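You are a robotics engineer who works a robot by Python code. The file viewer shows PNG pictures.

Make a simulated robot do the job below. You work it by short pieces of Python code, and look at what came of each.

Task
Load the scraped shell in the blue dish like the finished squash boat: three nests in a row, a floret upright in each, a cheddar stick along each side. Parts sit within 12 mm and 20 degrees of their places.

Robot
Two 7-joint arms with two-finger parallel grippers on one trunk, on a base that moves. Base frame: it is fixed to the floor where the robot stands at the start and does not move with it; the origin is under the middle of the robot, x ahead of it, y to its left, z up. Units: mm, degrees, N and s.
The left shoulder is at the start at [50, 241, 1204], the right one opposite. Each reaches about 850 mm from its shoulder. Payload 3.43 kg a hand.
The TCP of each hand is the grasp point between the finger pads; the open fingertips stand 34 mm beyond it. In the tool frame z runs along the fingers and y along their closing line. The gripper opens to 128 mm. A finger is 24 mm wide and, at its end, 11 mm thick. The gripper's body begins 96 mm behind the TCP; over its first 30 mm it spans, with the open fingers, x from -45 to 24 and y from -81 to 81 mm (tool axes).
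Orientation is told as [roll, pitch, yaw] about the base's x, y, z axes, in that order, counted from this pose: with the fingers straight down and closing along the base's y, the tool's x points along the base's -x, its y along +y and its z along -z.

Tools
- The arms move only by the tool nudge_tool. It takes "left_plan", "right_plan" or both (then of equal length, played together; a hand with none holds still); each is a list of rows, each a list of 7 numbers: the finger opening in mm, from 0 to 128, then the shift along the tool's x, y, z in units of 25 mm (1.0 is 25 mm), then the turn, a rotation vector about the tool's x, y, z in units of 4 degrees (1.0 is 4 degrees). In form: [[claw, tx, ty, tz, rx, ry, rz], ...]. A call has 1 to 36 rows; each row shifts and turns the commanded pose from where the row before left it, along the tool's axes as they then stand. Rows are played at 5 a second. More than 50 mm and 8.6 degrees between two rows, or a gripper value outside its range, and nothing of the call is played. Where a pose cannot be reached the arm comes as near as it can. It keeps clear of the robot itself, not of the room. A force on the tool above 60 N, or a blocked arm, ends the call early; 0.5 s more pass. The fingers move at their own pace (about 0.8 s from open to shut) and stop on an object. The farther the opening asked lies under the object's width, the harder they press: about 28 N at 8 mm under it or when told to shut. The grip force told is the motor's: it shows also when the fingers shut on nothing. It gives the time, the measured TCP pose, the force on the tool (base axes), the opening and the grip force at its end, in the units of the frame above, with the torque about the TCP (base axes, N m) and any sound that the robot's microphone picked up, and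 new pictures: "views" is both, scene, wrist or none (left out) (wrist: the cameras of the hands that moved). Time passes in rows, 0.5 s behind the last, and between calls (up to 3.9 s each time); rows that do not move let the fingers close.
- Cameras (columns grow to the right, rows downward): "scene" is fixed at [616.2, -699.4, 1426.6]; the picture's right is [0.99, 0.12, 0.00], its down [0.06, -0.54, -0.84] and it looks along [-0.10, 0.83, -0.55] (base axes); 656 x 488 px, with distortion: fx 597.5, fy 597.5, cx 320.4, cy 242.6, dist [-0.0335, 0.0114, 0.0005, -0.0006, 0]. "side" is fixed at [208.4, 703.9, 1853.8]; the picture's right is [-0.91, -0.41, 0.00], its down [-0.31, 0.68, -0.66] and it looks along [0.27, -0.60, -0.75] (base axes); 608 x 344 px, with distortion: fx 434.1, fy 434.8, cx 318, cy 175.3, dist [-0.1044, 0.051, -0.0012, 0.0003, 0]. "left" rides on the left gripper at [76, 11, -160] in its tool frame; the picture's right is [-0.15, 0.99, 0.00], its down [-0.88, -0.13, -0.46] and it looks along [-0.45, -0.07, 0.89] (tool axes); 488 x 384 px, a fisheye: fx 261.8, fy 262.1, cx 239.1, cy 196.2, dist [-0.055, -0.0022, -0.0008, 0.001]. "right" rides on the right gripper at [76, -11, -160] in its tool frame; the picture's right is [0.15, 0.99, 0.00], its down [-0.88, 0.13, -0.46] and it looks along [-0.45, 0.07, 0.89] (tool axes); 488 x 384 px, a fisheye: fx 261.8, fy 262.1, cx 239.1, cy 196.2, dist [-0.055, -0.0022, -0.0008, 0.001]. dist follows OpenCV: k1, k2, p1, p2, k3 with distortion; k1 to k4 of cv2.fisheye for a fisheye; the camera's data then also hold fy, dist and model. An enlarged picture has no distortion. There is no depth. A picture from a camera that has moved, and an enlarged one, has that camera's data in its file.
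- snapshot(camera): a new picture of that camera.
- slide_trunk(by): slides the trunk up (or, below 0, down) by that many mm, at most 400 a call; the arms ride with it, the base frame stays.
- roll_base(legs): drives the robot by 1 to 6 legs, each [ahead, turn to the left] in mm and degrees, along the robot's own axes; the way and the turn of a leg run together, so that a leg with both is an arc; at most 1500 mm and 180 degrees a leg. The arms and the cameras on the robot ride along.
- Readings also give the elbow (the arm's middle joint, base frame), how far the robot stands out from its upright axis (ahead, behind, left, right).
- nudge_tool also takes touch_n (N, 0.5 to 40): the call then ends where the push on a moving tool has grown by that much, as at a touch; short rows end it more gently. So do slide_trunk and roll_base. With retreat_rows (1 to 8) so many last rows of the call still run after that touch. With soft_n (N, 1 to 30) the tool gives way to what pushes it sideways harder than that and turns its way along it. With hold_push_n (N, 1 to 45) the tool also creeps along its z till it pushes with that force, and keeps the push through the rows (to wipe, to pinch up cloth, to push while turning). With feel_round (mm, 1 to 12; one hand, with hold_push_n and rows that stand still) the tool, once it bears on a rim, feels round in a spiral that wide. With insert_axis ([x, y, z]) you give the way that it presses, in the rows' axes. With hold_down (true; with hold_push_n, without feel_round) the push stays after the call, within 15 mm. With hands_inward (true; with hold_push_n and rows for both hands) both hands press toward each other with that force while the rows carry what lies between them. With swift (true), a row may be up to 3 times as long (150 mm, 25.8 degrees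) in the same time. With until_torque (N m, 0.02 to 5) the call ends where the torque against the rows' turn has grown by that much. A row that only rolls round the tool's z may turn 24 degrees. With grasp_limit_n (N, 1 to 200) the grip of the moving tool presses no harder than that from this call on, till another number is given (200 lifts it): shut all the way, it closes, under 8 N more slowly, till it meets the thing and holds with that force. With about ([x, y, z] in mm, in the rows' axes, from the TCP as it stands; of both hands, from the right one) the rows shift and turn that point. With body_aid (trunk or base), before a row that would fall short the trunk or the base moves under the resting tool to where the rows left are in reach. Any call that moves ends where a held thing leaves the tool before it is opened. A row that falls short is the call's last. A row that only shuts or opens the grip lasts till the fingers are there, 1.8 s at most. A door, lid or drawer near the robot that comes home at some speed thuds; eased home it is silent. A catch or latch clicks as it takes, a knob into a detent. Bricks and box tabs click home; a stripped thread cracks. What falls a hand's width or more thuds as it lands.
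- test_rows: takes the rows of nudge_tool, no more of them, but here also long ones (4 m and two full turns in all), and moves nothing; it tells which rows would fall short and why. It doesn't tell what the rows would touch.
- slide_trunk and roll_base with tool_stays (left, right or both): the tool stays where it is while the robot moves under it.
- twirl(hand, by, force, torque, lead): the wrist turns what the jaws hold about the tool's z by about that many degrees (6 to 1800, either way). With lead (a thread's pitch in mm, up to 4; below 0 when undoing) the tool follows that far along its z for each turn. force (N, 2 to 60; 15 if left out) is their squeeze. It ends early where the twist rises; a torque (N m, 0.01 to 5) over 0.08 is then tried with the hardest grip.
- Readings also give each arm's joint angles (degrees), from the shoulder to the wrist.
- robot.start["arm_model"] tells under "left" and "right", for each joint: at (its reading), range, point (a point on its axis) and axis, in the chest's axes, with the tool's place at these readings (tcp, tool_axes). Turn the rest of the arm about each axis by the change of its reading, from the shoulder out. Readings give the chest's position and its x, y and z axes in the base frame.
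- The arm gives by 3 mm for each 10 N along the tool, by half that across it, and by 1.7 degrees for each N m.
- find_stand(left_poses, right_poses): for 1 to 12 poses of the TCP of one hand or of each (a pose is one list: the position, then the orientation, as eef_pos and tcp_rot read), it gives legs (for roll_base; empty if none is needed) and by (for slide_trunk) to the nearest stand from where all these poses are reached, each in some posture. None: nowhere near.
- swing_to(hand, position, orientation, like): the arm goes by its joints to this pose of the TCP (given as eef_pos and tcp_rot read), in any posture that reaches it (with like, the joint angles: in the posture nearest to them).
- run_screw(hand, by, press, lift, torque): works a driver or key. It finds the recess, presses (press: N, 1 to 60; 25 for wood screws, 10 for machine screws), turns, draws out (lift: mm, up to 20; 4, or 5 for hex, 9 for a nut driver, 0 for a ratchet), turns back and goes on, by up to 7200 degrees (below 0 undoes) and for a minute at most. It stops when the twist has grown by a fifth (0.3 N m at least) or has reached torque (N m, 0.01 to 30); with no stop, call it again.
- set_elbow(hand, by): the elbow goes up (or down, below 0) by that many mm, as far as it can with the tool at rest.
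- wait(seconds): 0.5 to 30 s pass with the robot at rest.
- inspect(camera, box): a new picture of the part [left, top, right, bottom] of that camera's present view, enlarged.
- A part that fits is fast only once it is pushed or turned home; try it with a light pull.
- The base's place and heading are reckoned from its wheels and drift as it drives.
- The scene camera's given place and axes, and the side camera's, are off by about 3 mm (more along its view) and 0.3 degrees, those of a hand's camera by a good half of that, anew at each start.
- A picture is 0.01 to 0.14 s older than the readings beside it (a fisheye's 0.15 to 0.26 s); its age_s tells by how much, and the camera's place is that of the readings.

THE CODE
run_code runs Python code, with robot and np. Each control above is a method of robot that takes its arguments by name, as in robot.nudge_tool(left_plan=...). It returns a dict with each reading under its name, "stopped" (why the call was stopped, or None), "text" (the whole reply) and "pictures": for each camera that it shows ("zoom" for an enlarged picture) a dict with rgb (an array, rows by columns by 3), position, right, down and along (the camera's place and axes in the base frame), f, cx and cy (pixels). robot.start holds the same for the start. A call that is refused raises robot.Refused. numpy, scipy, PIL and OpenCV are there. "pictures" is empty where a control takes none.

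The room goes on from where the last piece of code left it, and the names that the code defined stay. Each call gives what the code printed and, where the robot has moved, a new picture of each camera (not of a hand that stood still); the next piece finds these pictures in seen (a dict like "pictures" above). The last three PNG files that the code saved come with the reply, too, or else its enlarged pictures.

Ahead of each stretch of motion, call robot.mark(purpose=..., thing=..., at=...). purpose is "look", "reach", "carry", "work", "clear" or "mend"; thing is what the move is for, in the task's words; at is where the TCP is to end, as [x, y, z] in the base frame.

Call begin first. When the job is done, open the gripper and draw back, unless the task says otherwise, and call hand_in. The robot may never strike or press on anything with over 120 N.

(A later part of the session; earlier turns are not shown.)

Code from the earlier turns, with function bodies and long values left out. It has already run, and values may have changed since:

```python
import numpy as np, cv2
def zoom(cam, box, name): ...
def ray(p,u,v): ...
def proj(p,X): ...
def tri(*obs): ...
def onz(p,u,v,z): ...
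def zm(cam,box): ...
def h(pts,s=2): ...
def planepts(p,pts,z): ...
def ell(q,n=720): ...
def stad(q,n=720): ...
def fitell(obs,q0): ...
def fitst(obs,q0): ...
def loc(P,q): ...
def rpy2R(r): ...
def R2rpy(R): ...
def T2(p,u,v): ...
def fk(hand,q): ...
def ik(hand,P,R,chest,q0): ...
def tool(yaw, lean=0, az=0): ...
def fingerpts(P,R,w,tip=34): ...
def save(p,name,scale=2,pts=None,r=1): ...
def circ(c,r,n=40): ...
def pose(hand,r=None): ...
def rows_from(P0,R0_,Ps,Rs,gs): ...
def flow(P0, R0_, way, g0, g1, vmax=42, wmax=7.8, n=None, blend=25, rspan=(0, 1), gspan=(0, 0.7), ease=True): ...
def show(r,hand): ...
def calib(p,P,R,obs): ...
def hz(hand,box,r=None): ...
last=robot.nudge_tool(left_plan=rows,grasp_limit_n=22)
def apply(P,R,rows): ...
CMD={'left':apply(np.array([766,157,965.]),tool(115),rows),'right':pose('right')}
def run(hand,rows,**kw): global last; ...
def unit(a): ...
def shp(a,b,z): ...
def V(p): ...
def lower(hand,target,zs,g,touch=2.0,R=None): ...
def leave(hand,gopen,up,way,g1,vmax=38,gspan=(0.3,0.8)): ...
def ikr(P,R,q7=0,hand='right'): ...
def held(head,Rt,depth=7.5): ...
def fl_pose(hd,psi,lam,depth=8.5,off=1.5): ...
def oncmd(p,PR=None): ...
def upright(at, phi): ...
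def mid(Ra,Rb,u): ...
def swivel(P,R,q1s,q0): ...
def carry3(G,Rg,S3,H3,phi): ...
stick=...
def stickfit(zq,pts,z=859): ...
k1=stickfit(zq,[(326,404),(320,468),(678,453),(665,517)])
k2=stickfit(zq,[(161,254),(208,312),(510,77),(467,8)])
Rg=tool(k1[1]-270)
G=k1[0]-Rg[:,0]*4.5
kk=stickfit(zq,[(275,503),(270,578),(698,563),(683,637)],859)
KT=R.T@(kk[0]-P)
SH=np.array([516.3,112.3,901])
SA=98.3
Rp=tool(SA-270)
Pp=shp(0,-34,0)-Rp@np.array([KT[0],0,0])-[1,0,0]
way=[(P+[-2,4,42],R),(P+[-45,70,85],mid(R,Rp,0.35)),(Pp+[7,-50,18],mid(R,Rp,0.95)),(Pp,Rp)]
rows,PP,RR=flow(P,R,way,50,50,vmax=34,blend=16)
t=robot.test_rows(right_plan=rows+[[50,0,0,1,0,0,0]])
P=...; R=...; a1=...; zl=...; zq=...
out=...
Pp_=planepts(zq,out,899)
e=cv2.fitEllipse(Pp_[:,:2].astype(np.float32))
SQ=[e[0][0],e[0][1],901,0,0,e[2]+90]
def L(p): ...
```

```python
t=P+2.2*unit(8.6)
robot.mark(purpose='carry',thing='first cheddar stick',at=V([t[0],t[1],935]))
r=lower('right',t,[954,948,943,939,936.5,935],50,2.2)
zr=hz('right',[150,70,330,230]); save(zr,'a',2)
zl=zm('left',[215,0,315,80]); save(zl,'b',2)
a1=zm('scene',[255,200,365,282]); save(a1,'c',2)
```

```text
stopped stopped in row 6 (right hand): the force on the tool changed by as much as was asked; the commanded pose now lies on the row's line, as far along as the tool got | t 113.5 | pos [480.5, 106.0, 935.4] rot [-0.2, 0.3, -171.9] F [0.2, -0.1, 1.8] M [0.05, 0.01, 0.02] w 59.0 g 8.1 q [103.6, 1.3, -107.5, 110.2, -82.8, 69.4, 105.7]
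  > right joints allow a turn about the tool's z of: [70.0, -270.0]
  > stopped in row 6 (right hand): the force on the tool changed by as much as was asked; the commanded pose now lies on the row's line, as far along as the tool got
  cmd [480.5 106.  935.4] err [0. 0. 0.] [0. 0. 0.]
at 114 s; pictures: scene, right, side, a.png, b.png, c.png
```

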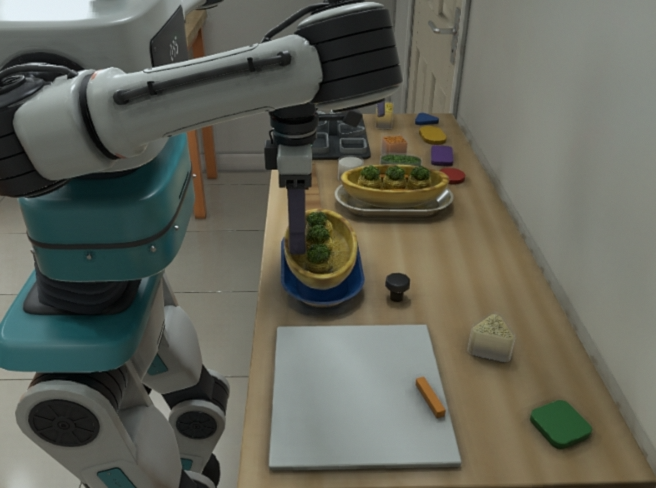

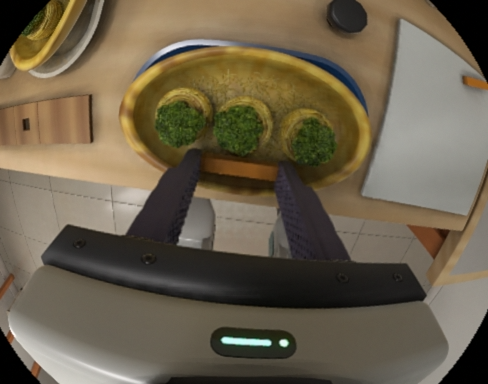

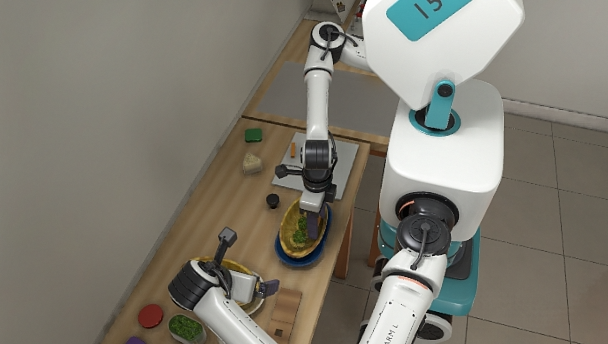

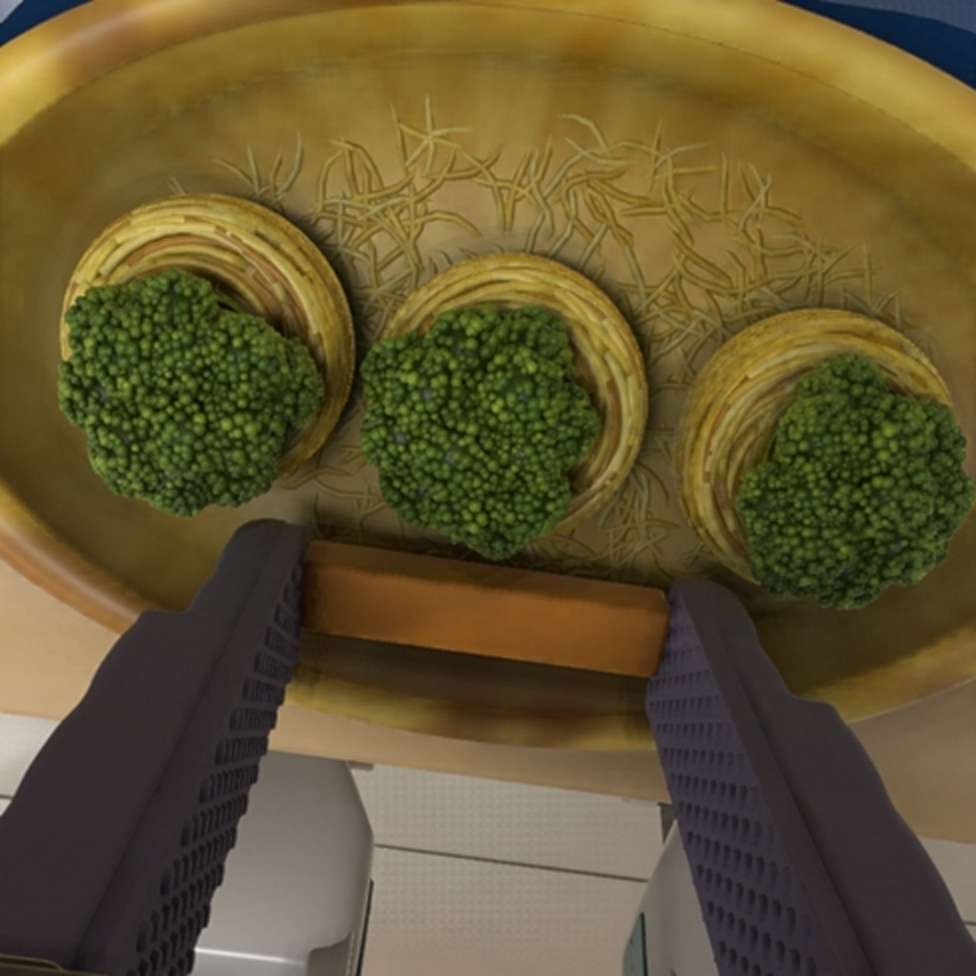

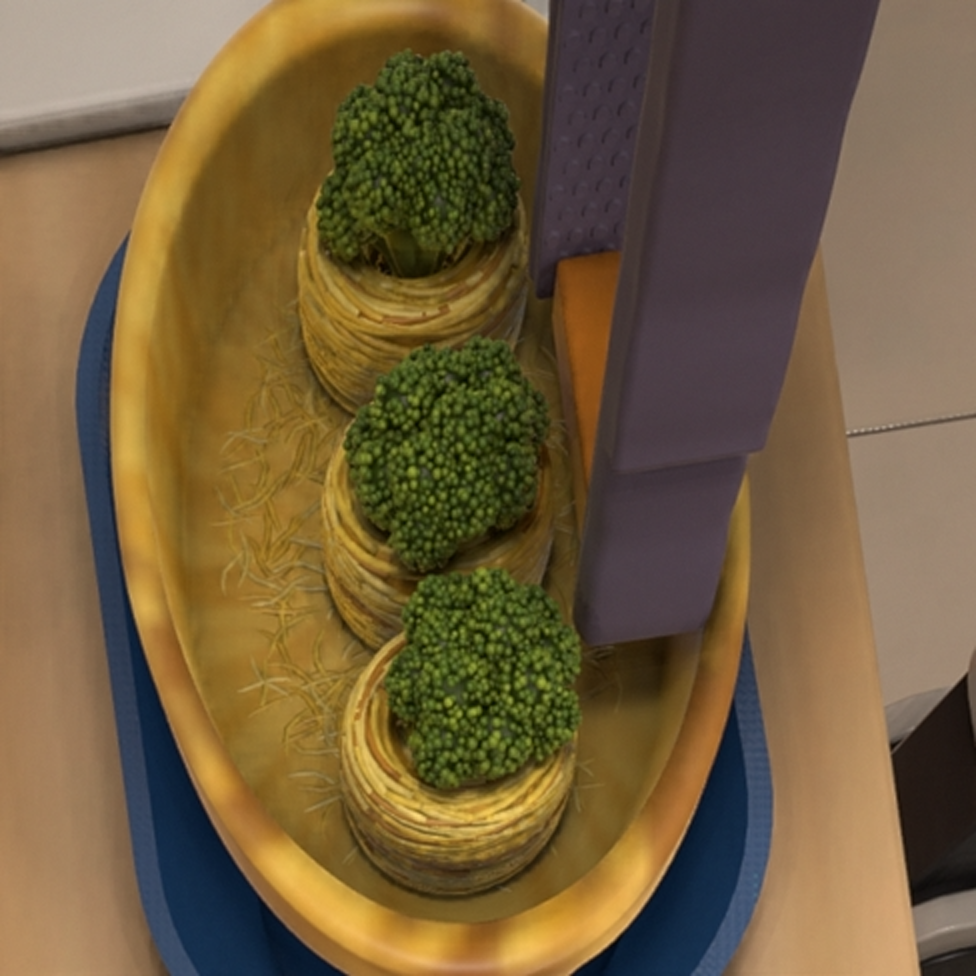

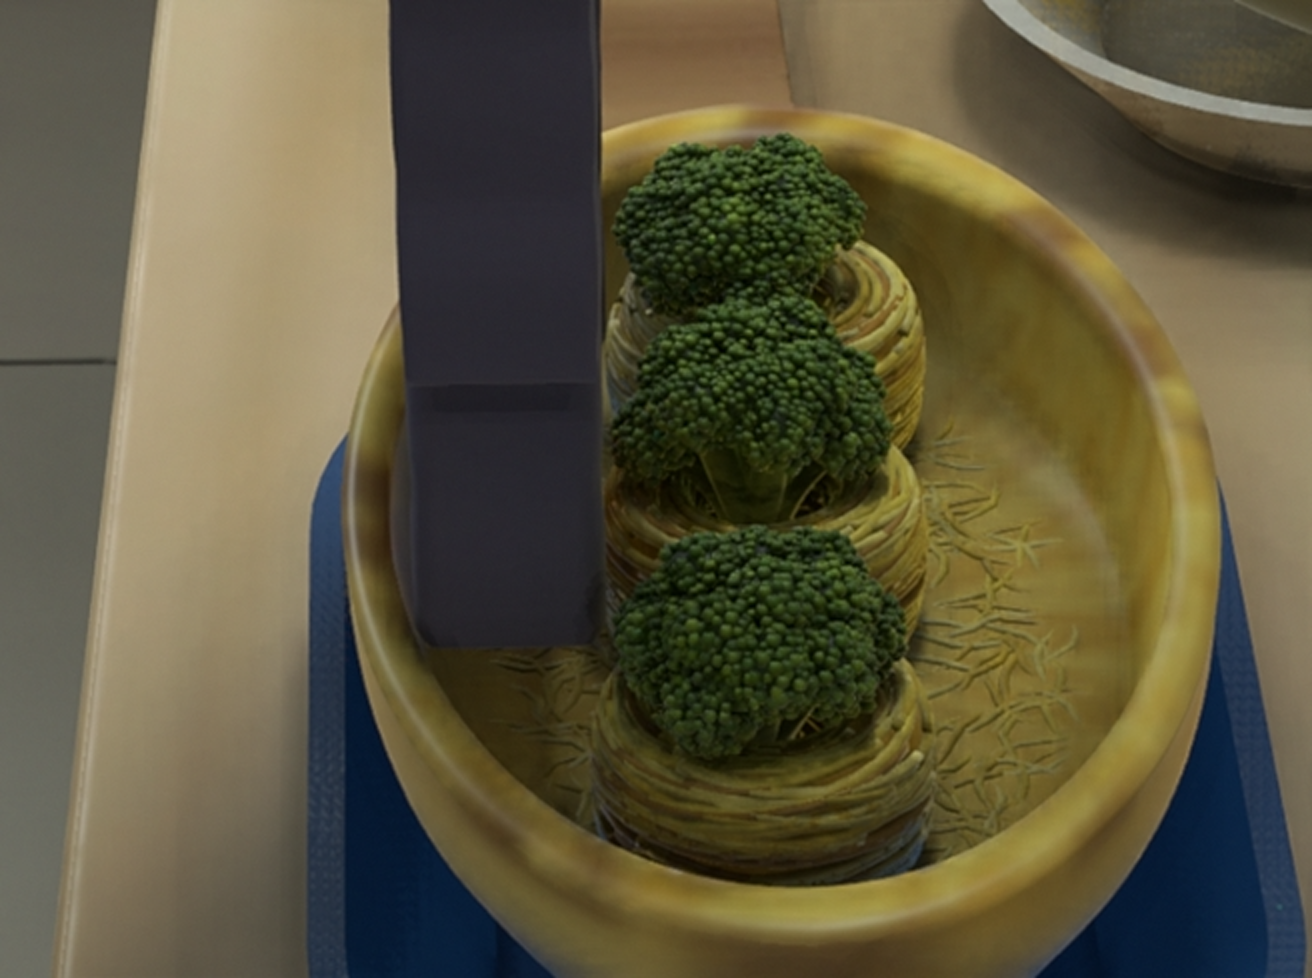

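```python
P0,Rc=CMD['right']
op=[[65,0,0,-0.04,0,0,0],[65,0,0,0,0,0,0],[65,0,0,0,0,0,0]]
P1,_=apply(P0,Rc,op)
Rg=tool(k2[1]-270); G=k2[0]+Rg[:,0]*3.0; G[2]=888; H=G+[0,0,45]
rows,PP,RR=flow(P1,Rc,[(P1+[0,0,36],Rc),(P1+[25,-45,52],mid(Rc,Rg,0.15)),(H+[-14,20,20],mid(Rc,Rg,0.92)),(H,Rg)],65,73,vmax=36,blend=12,gspan=(0.3,0.8))
print(np.array(PP))
t=robot.test_rows(right_plan=op+rows+[[73,0,0,1.8,0,0,0]]); print(len(rows),t['text'])
robot.mark(purpose='clear',thing='first cheddar stick',at=V(P1+[0,0,36]))
run('right',op)
zr=hz('right',[150,70,330,230]); save(zr,'a',2)
zl=zm('left',[215,0,315,80]); save(zl,'b',2)
```

```text
[[ 481.4  107.4  954.7]
 [ 488.6   94.3  977. ]
 [ 504.6   66.1  986.6]
 [ 524.7   40.3  984.6]
 [ 545.9   14.9  980.2]
 [ 567.   -10.5  975.9]
 [ 588.1  -35.9  971.5]
 [ 609.7  -61.8  967. ]
 [ 630.8  -87.2  962.7]
 [ 651.9 -112.6  958.3]
 [ 673.  -137.9  953.6]
 [ 686.3 -155.8  940.5]
 [ 691.5 -163.3  933. ]]
13 every row is in reach
stopped None | t 114.2 | pos [482.4, 105.1, 935.7] rot [-0.2, 0.3, -171.9] F [0.6, 0.5, -0.4] M [0.02, 0.01, 0.0] w 65.2 g 0.1 q [103.7, 1.4, -107.3, 110.1, -82.6, 69.5, 105.5]
  > right joints allow a turn about the tool's z of: [70.0, -270.0]
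  cmd [481.4 107.4 936.4] err [ 1.  -2.3 -0.7] [ 0.2 -0.3 -0.2]
at 114 s; pictures: scene, right, side, a.png, b.png
```

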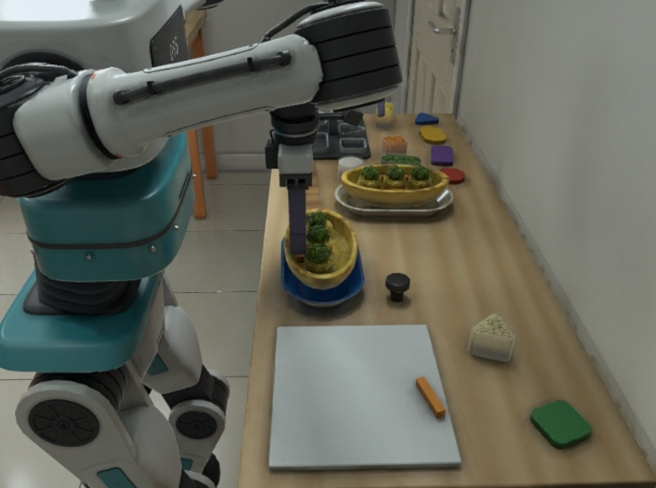

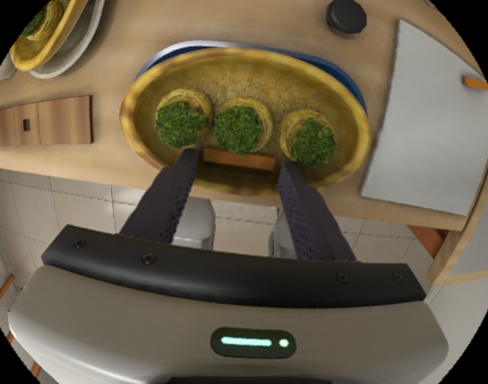

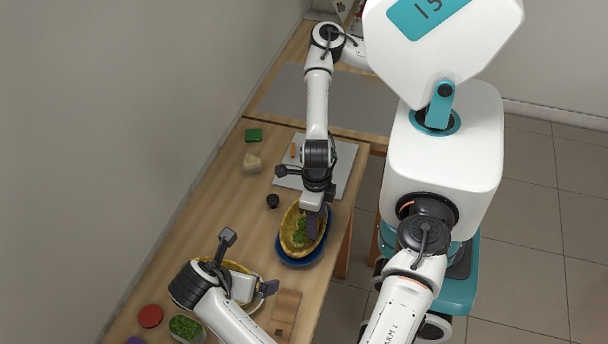

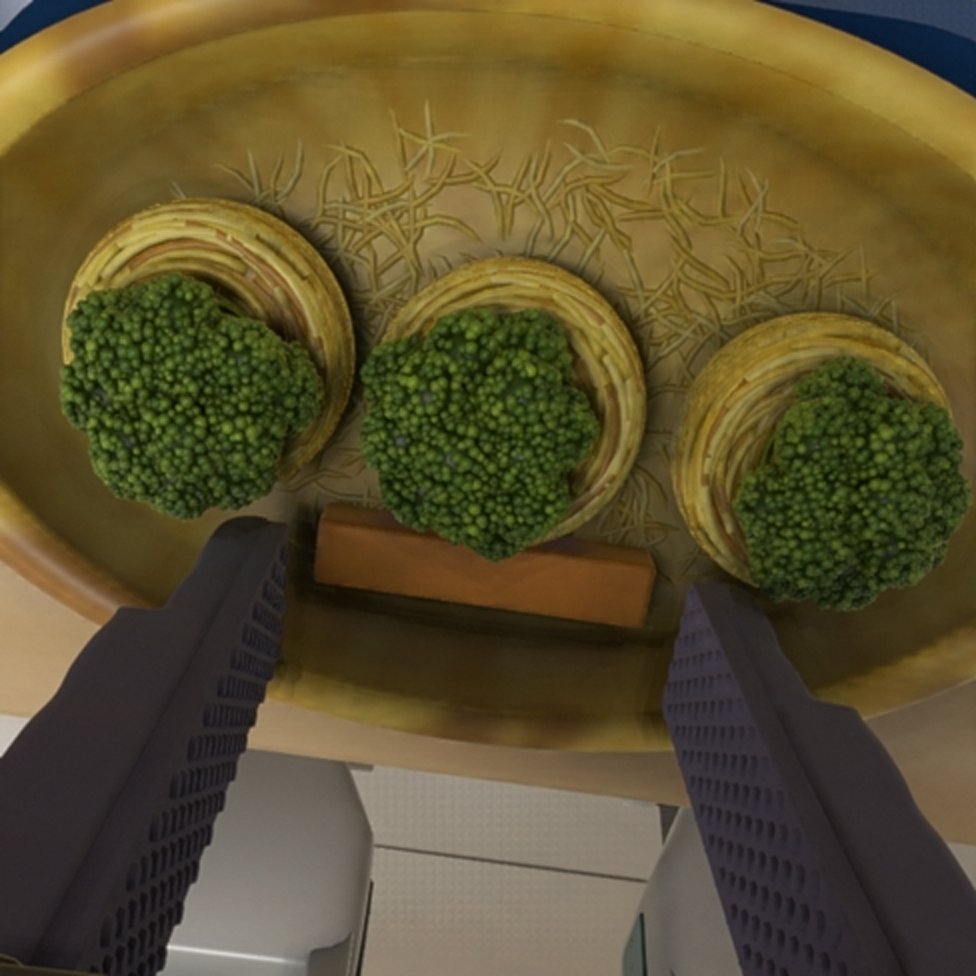

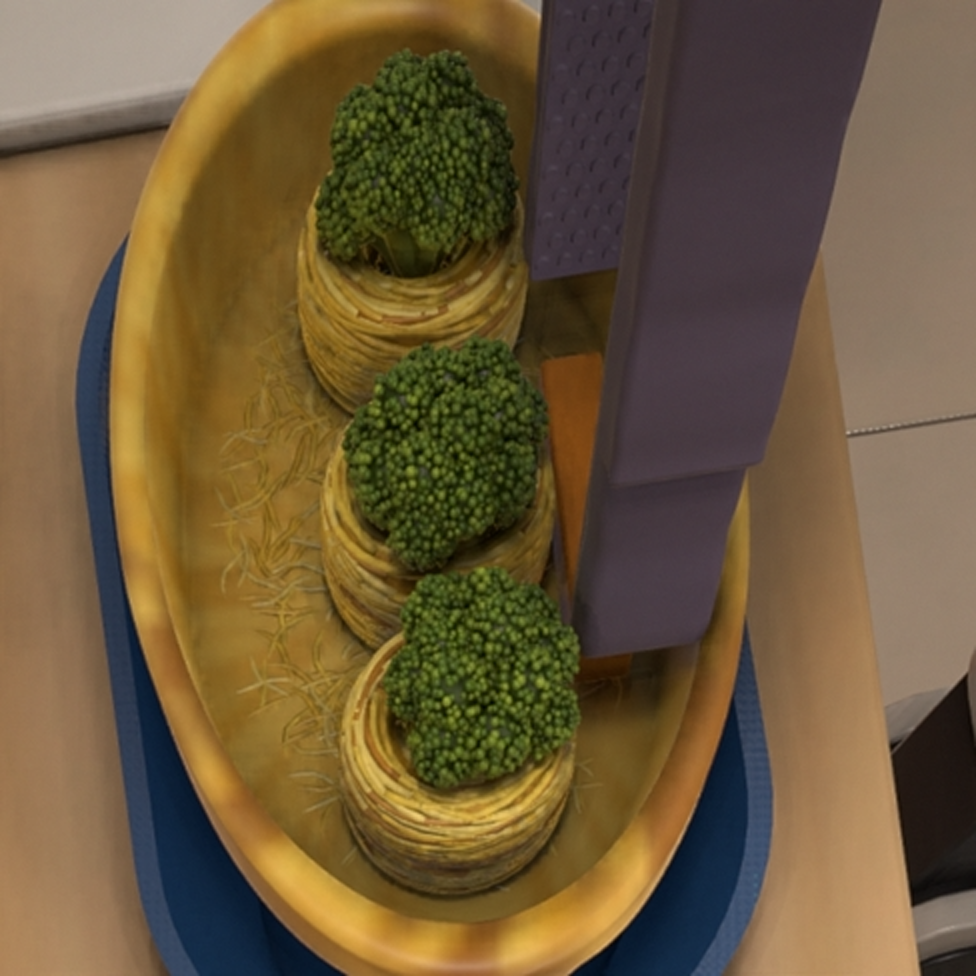

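```python
robot.mark(purpose='reach',thing='second cheddar stick',at=V(G))
run('right',rows)
zr=hz('right',[160,80,320,240]); zq=oncmd(zr)
save(zq,'a',2,[(stick(k2[0],k2[1],859),(255,0,0))],3)
sS=zm('side',[270,190,340,255]); save(sS,'c',2)
```

```text
stopped None | t 117.3 | pos [692.8, -164.4, 933.3] rot [-0.2, 0.0, -154.8] F [0.1, -0.6, -0.7] M [0.0, 0.03, 0.0] w 73.3 g 0.0 q [100.9, 48.6, -111.8, 100.9, -85.1, 75.3, 33.4]
  > right joints allow a turn about the tool's z of: [140.0, -200.0]
  cmd [ 691.5 -163.3  933. ] err [ 1.3 -1.1  0.3] [ 0.2  0.1 -0. ]
at 117 s; pictures: scene, right, side, a.png, c.png
```

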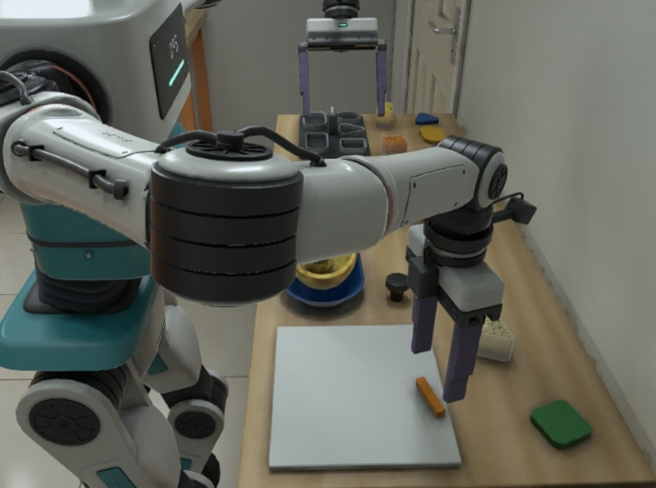

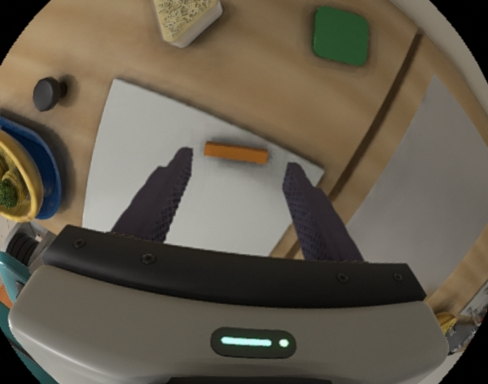

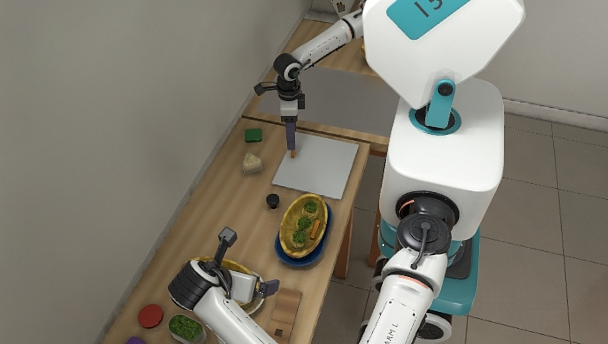

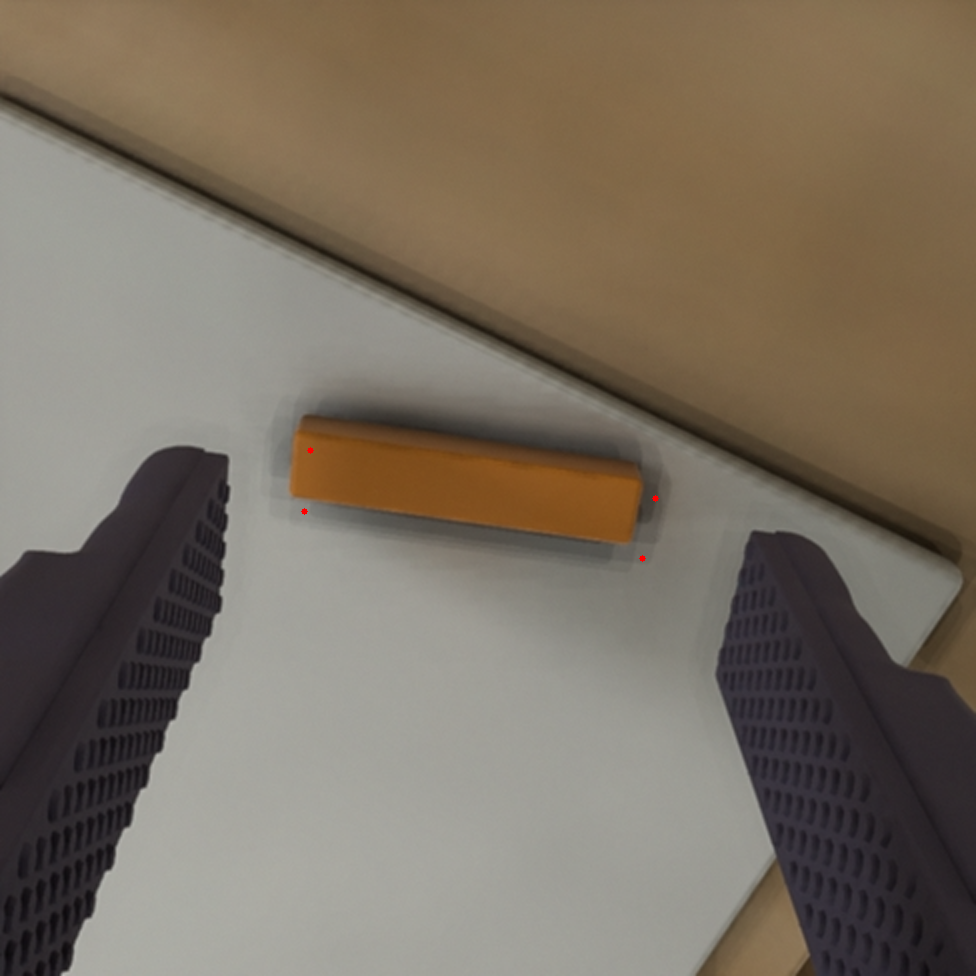

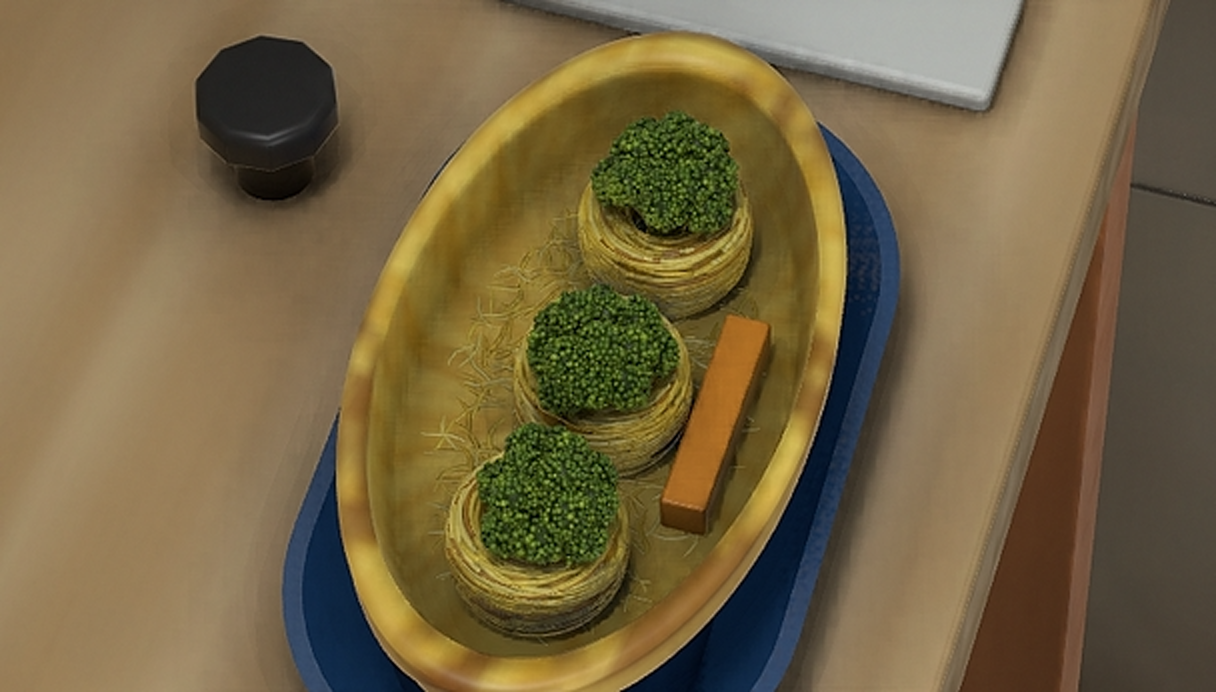

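```python
k2=stickfit(zq,[(297,433),(291,495),(642,480),(629,543)]); print(k2)
P,R=CMD['right']
Rg=tool(k2[1]-270); G=k2[0]+Rg[:,0]*2.0; G[2]=888
rows=flow(P,R,[(G,Rg)],73,73,vmax=18)[0]+[[50,0,0,0,0,0,0]]
Rp=tool(98.6-270); Pp=shp(0,31.5+2,958)
way=[(G+[-2,4,42],Rg),(G+[-40,70,85],mid(Rg,Rp,0.35)),(Pp+[9,-45,18],mid(Rg,Rp,0.95)),(Pp,Rp)]
c,PP,RR=flow(G,Rg,way,50,50,vmax=34,blend=16)
t=robot.test_rows(right_plan=rows+c+[[50,0,0,1,0,0,0]]); print(t['text'])
if 'every row' in t['text']:
    robot.mark(purpose='reach',thing='second cheddar stick',at=V(G))
    run('right',rows,grasp_limit_n=10)
    if 57<last['right_gripper_width']<61:
        robot.mark(purpose='carry',thing='second cheddar stick',at=V([Pp[0],Pp[1],936]))
        run('right',c)
        zr=hz('right',[120,60,360,280]); zq=oncmd(zr); P,R=CMD['right']
        save(zq,'a',2,[(ell([SH[0],SH[1],899,104.6,59.3,98.6],80),(255,0,0))],2)
        zl=zm('left',[215,0,315,80]); save(zl,'b',2)
        a1=zm('scene',[265,200,375,282]); save(a1,'c',2)
```

```text
(array([ 690., -161.,  859.]), np.float64(115.30199137902595), np.float64(59.022457942760674), np.float64(10.953619619865814))
every row is in reach
stopped None | t 119.9 | pos [694.9, -161.0, 888.6] rot [-0.1, -0.1, -154.8] F [0.4, 0.0, 0.4] M [0.01, -0.02, 0.04] w 59.5 g 8.7 q [98.7, 46.2, -116.2, 99.1, -86.8, 69.6, 34.1]
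  > right joints allow a turn about the tool's z of: [140.0, -200.0]
  cmd [ 691.8 -160.2  888. ] err [ 3.1 -0.8  0.6] [ 0.   0.1 -0.1]
stopped None | t 123.2 | pos [549.0, 117.7, 957.5] rot [0.1, 0.4, -171.4] F [0.0, 0.4, -1.1] M [0.0, -0.01, 0.01] w 59.8 g 8.6 q [104.6, 3.1, -105.9, 98.2, -77.4, 73.4, 91.0]
  > right joints allow a turn about the tool's z of: [100.0, -260.0]
  cmd [549.4 117.1 958. ] err [-0.4  0.6 -0.5] [-0.  -0.4 -0. ]
at 123 s; pictures: scene, right, side, a.png, b.png, c.png
```

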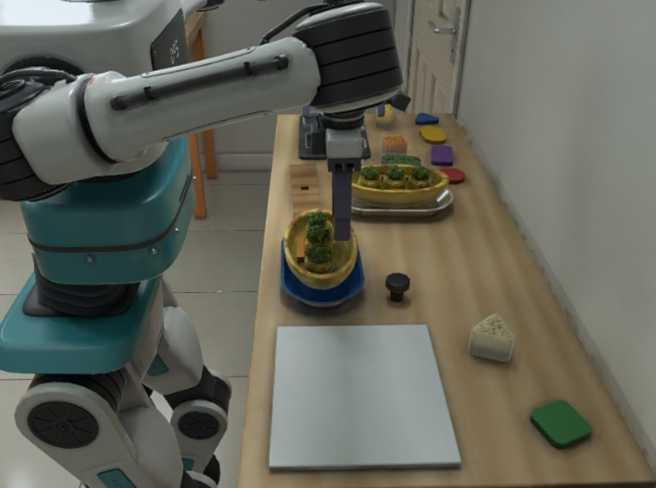

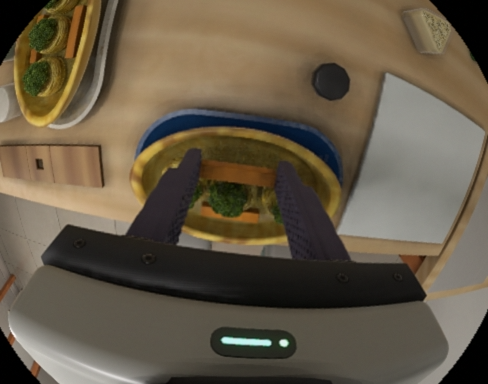

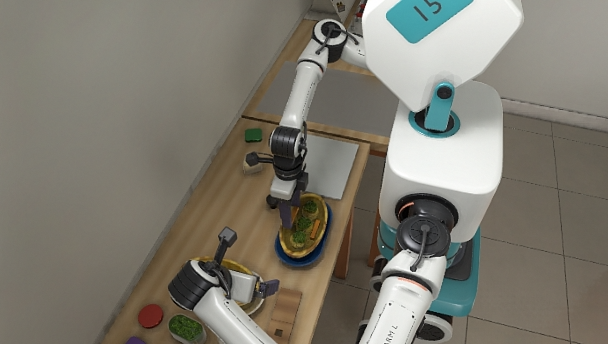

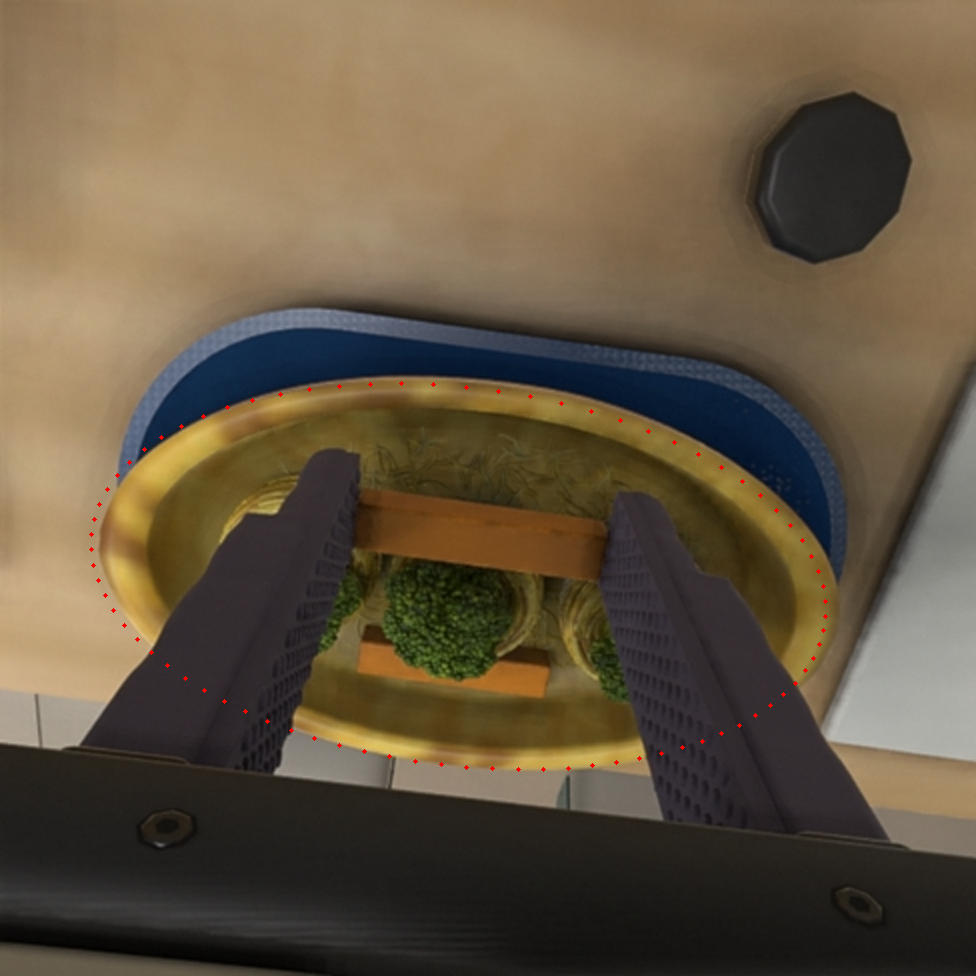

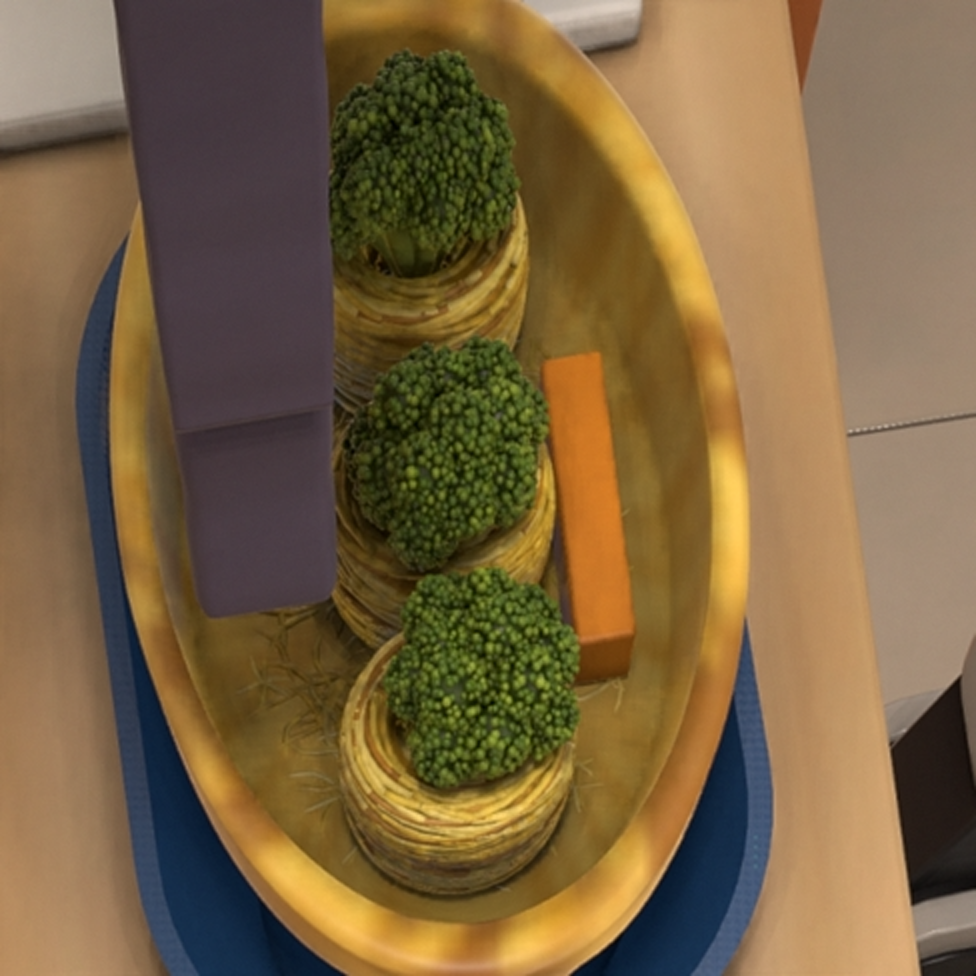

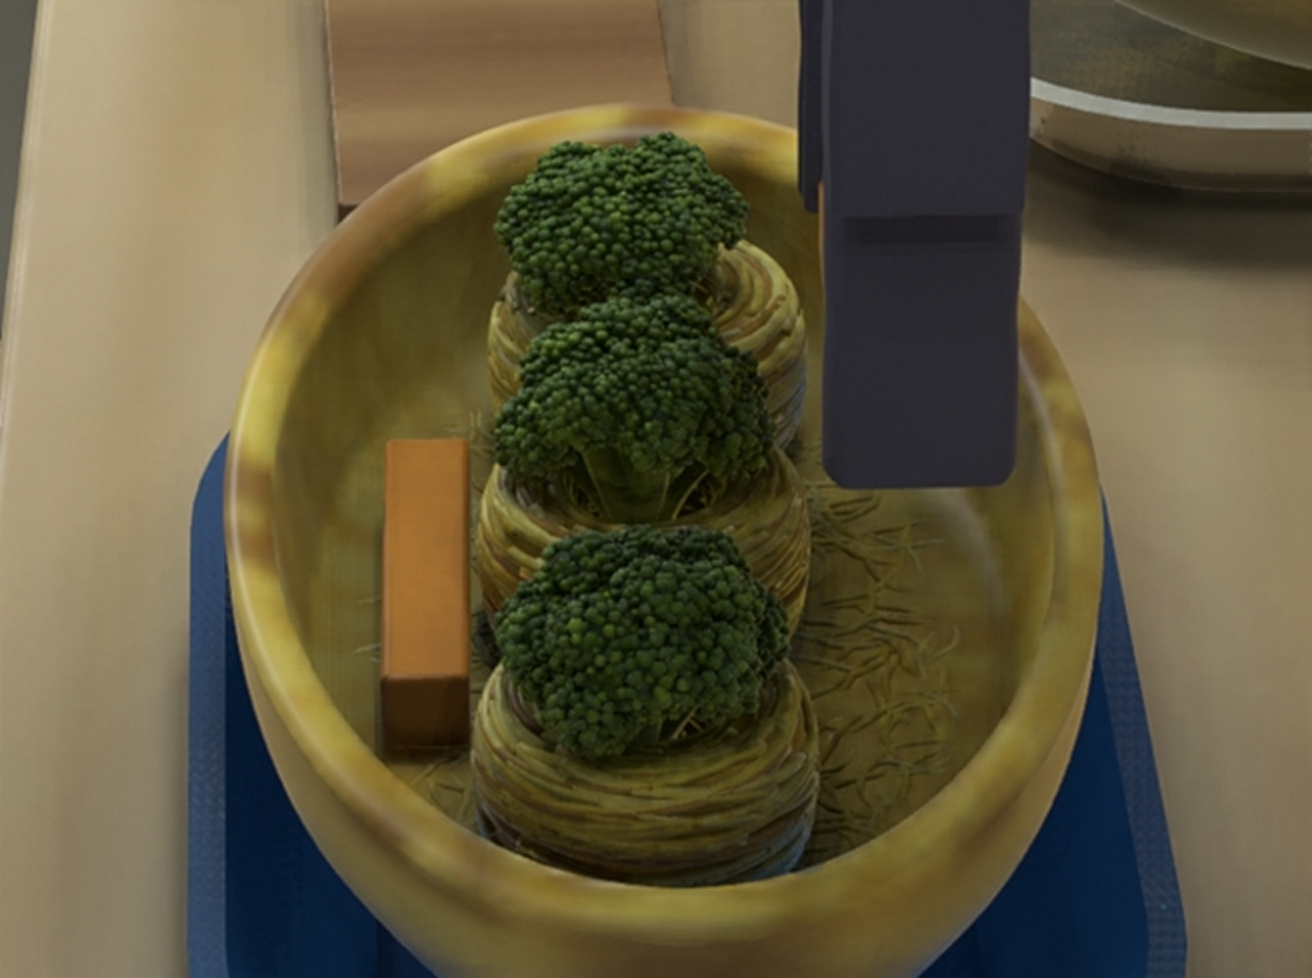

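```python
t=P+1.0*unit(8.6)-2.2*unit(98.6)
robot.mark(purpose='carry',thing='second cheddar stick',at=V([t[0],t[1],935]))
r=lower('right',t,[954,948,943,939,936.5,935],50,2.2)
zr=hz('right',[150,70,330,230]); save(zr,'a',2)
a1=zm('scene',[265,200,375,282]); save(a1,'c',2)
```

```text
stopped None | t 124.7 | pos [551.1, 114.2, 935.0] rot [0.1, 0.1, -171.3] F [0.7, 0.1, -0.2] M [0.01, 0.02, -0.01] w 59.8 g 7.9 q [102.5, 3.2, -108.0, 98.3, -79.7, 71.4, 91.2]
  > right joints allow a turn about the tool's z of: [80.0, -260.0]
  cmd [550.8 115.1 935. ] err [ 0.3 -0.9  0. ] [-0.1 -0.1  0.1]
at 125 s; pictures: scene, right, side, a.png, c.png
```

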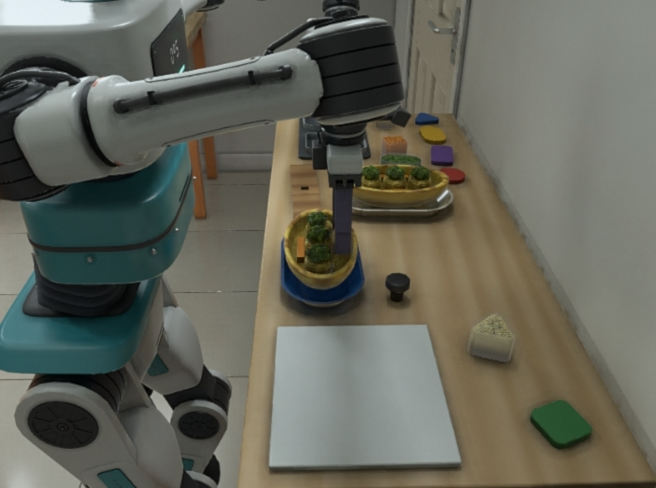

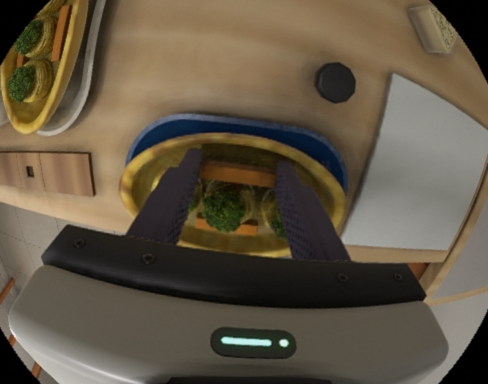

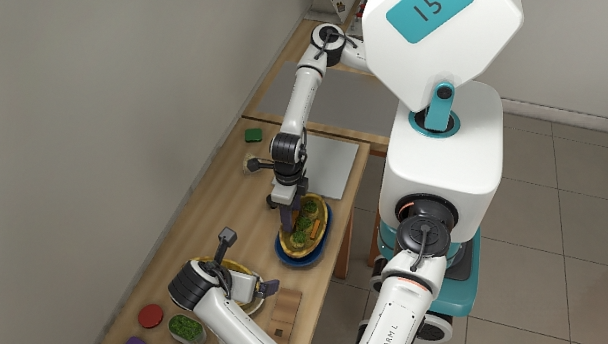

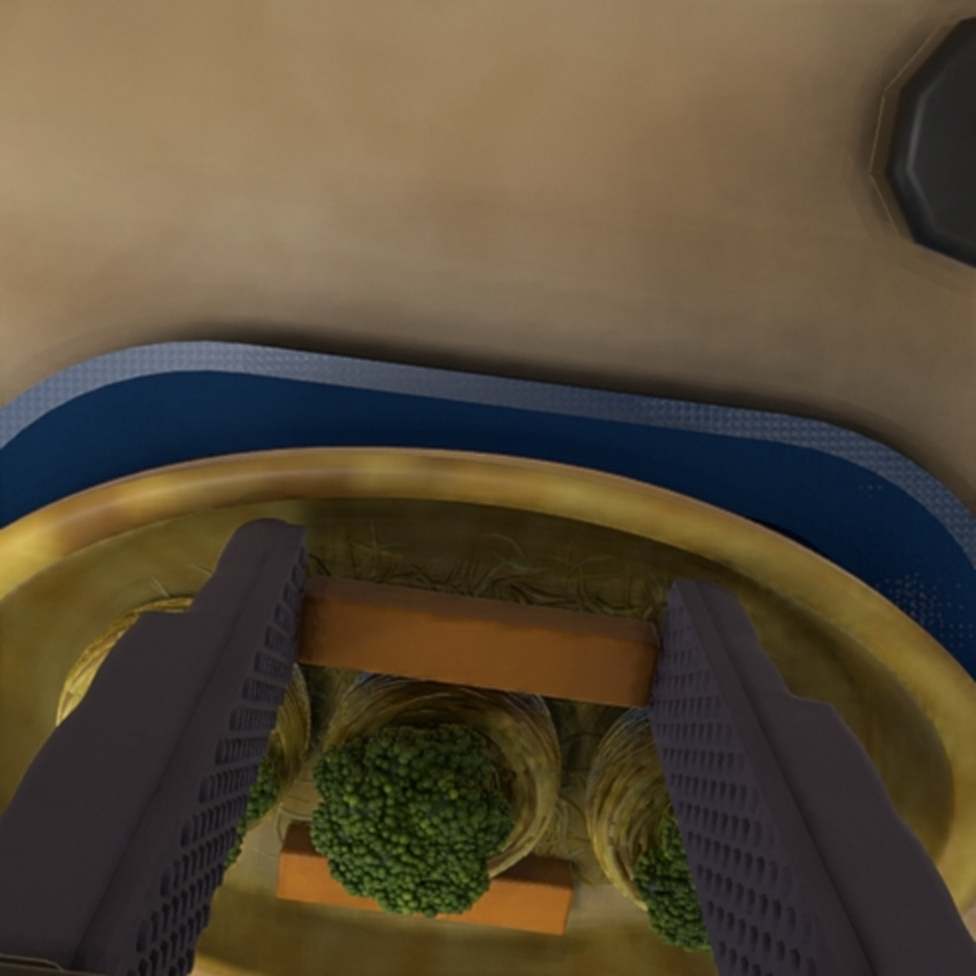

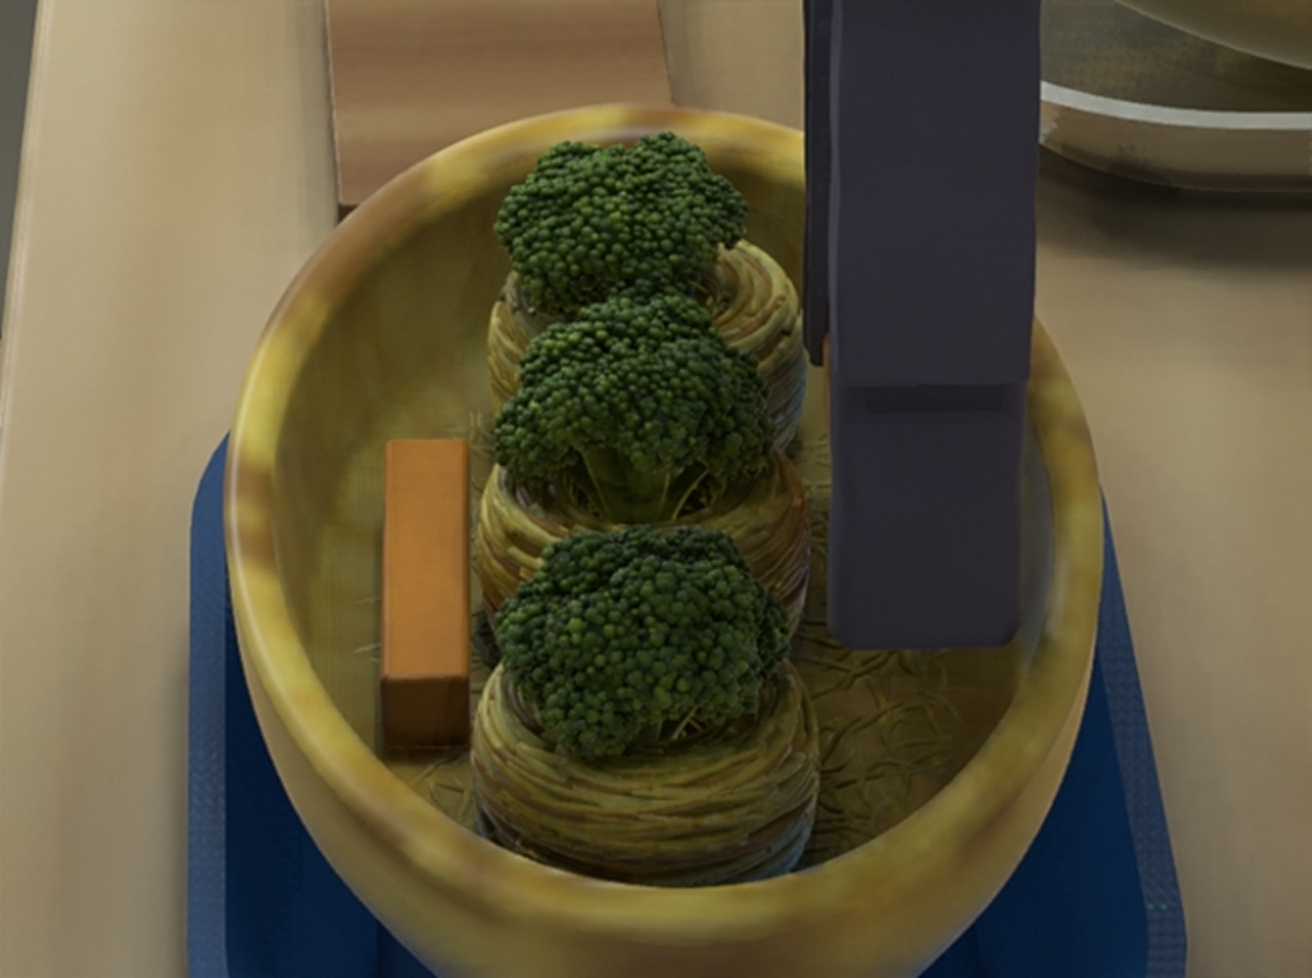

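```python
P0,Rc=CMD['right']
op=[[65,0,0,0,0,0,0]]*2
END=np.array([610,95,1045.])
rows,PP,RR=flow(P0,Rc,[(P0+[0,0,40],Rc),(END,Rc)],65,128,vmax=28,blend=12,gspan=(0.35,0.9))
t=robot.test_rows(right_plan=op+rows); print(t['text'],np.array(rows))
if 'every row' in t['text']:
    robot.mark(purpose='clear',thing='second cheddar stick',at=V(END))
    run('right',op+rows,grasp_limit_n=200)
    zr=hz('right',[150,110,330,260]); zq=oncmd(zr); save(zq,'a',2)
    sS=zm('side',[262,185,347,275]); save(sS,'b',2)
    a1=zm('scene',[255,200,385,315]); save(a1,'c',2)
```

```text
every row is in reach [[ 65.   -0.    0.   -0.5  -0.   -0.    0. ]
 [ 65.    0.    0.   -0.9   0.    0.    0. ]
 [ 76.2   0.4   0.2  -0.8   0.    0.    0. ]
 [ 96.2   0.6   0.3  -0.7   0.    0.    0. ]
 [116.3   0.6   0.3  -0.7   0.    0.    0. ]
 [128.    0.4   0.2  -0.6   0.    0.    0. ]
 [128.    0.2   0.1  -0.2   0.    0.    0. ]]
stopped None | t 127.2 | pos [610.3, 93.9, 1044.2] rot [-0.3, 0.0, -171.3] F [0.8, -0.2, 0.5] M [0.0, 0.0, 0.03] w 127.9 g 0.0 q [110.0, 9.1, -99.9, 89.6, -70.1, 83.7, 77.4]
  > right joints allow a turn about the tool's z of: [130.0, -250.0]
  cmd [ 610.   95. 1045.] err [ 0.3 -1.1 -0.8] [0.3 0.  0.1]
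at 127 s; pictures: scene, right, side, a.png, b.png, c.png
```

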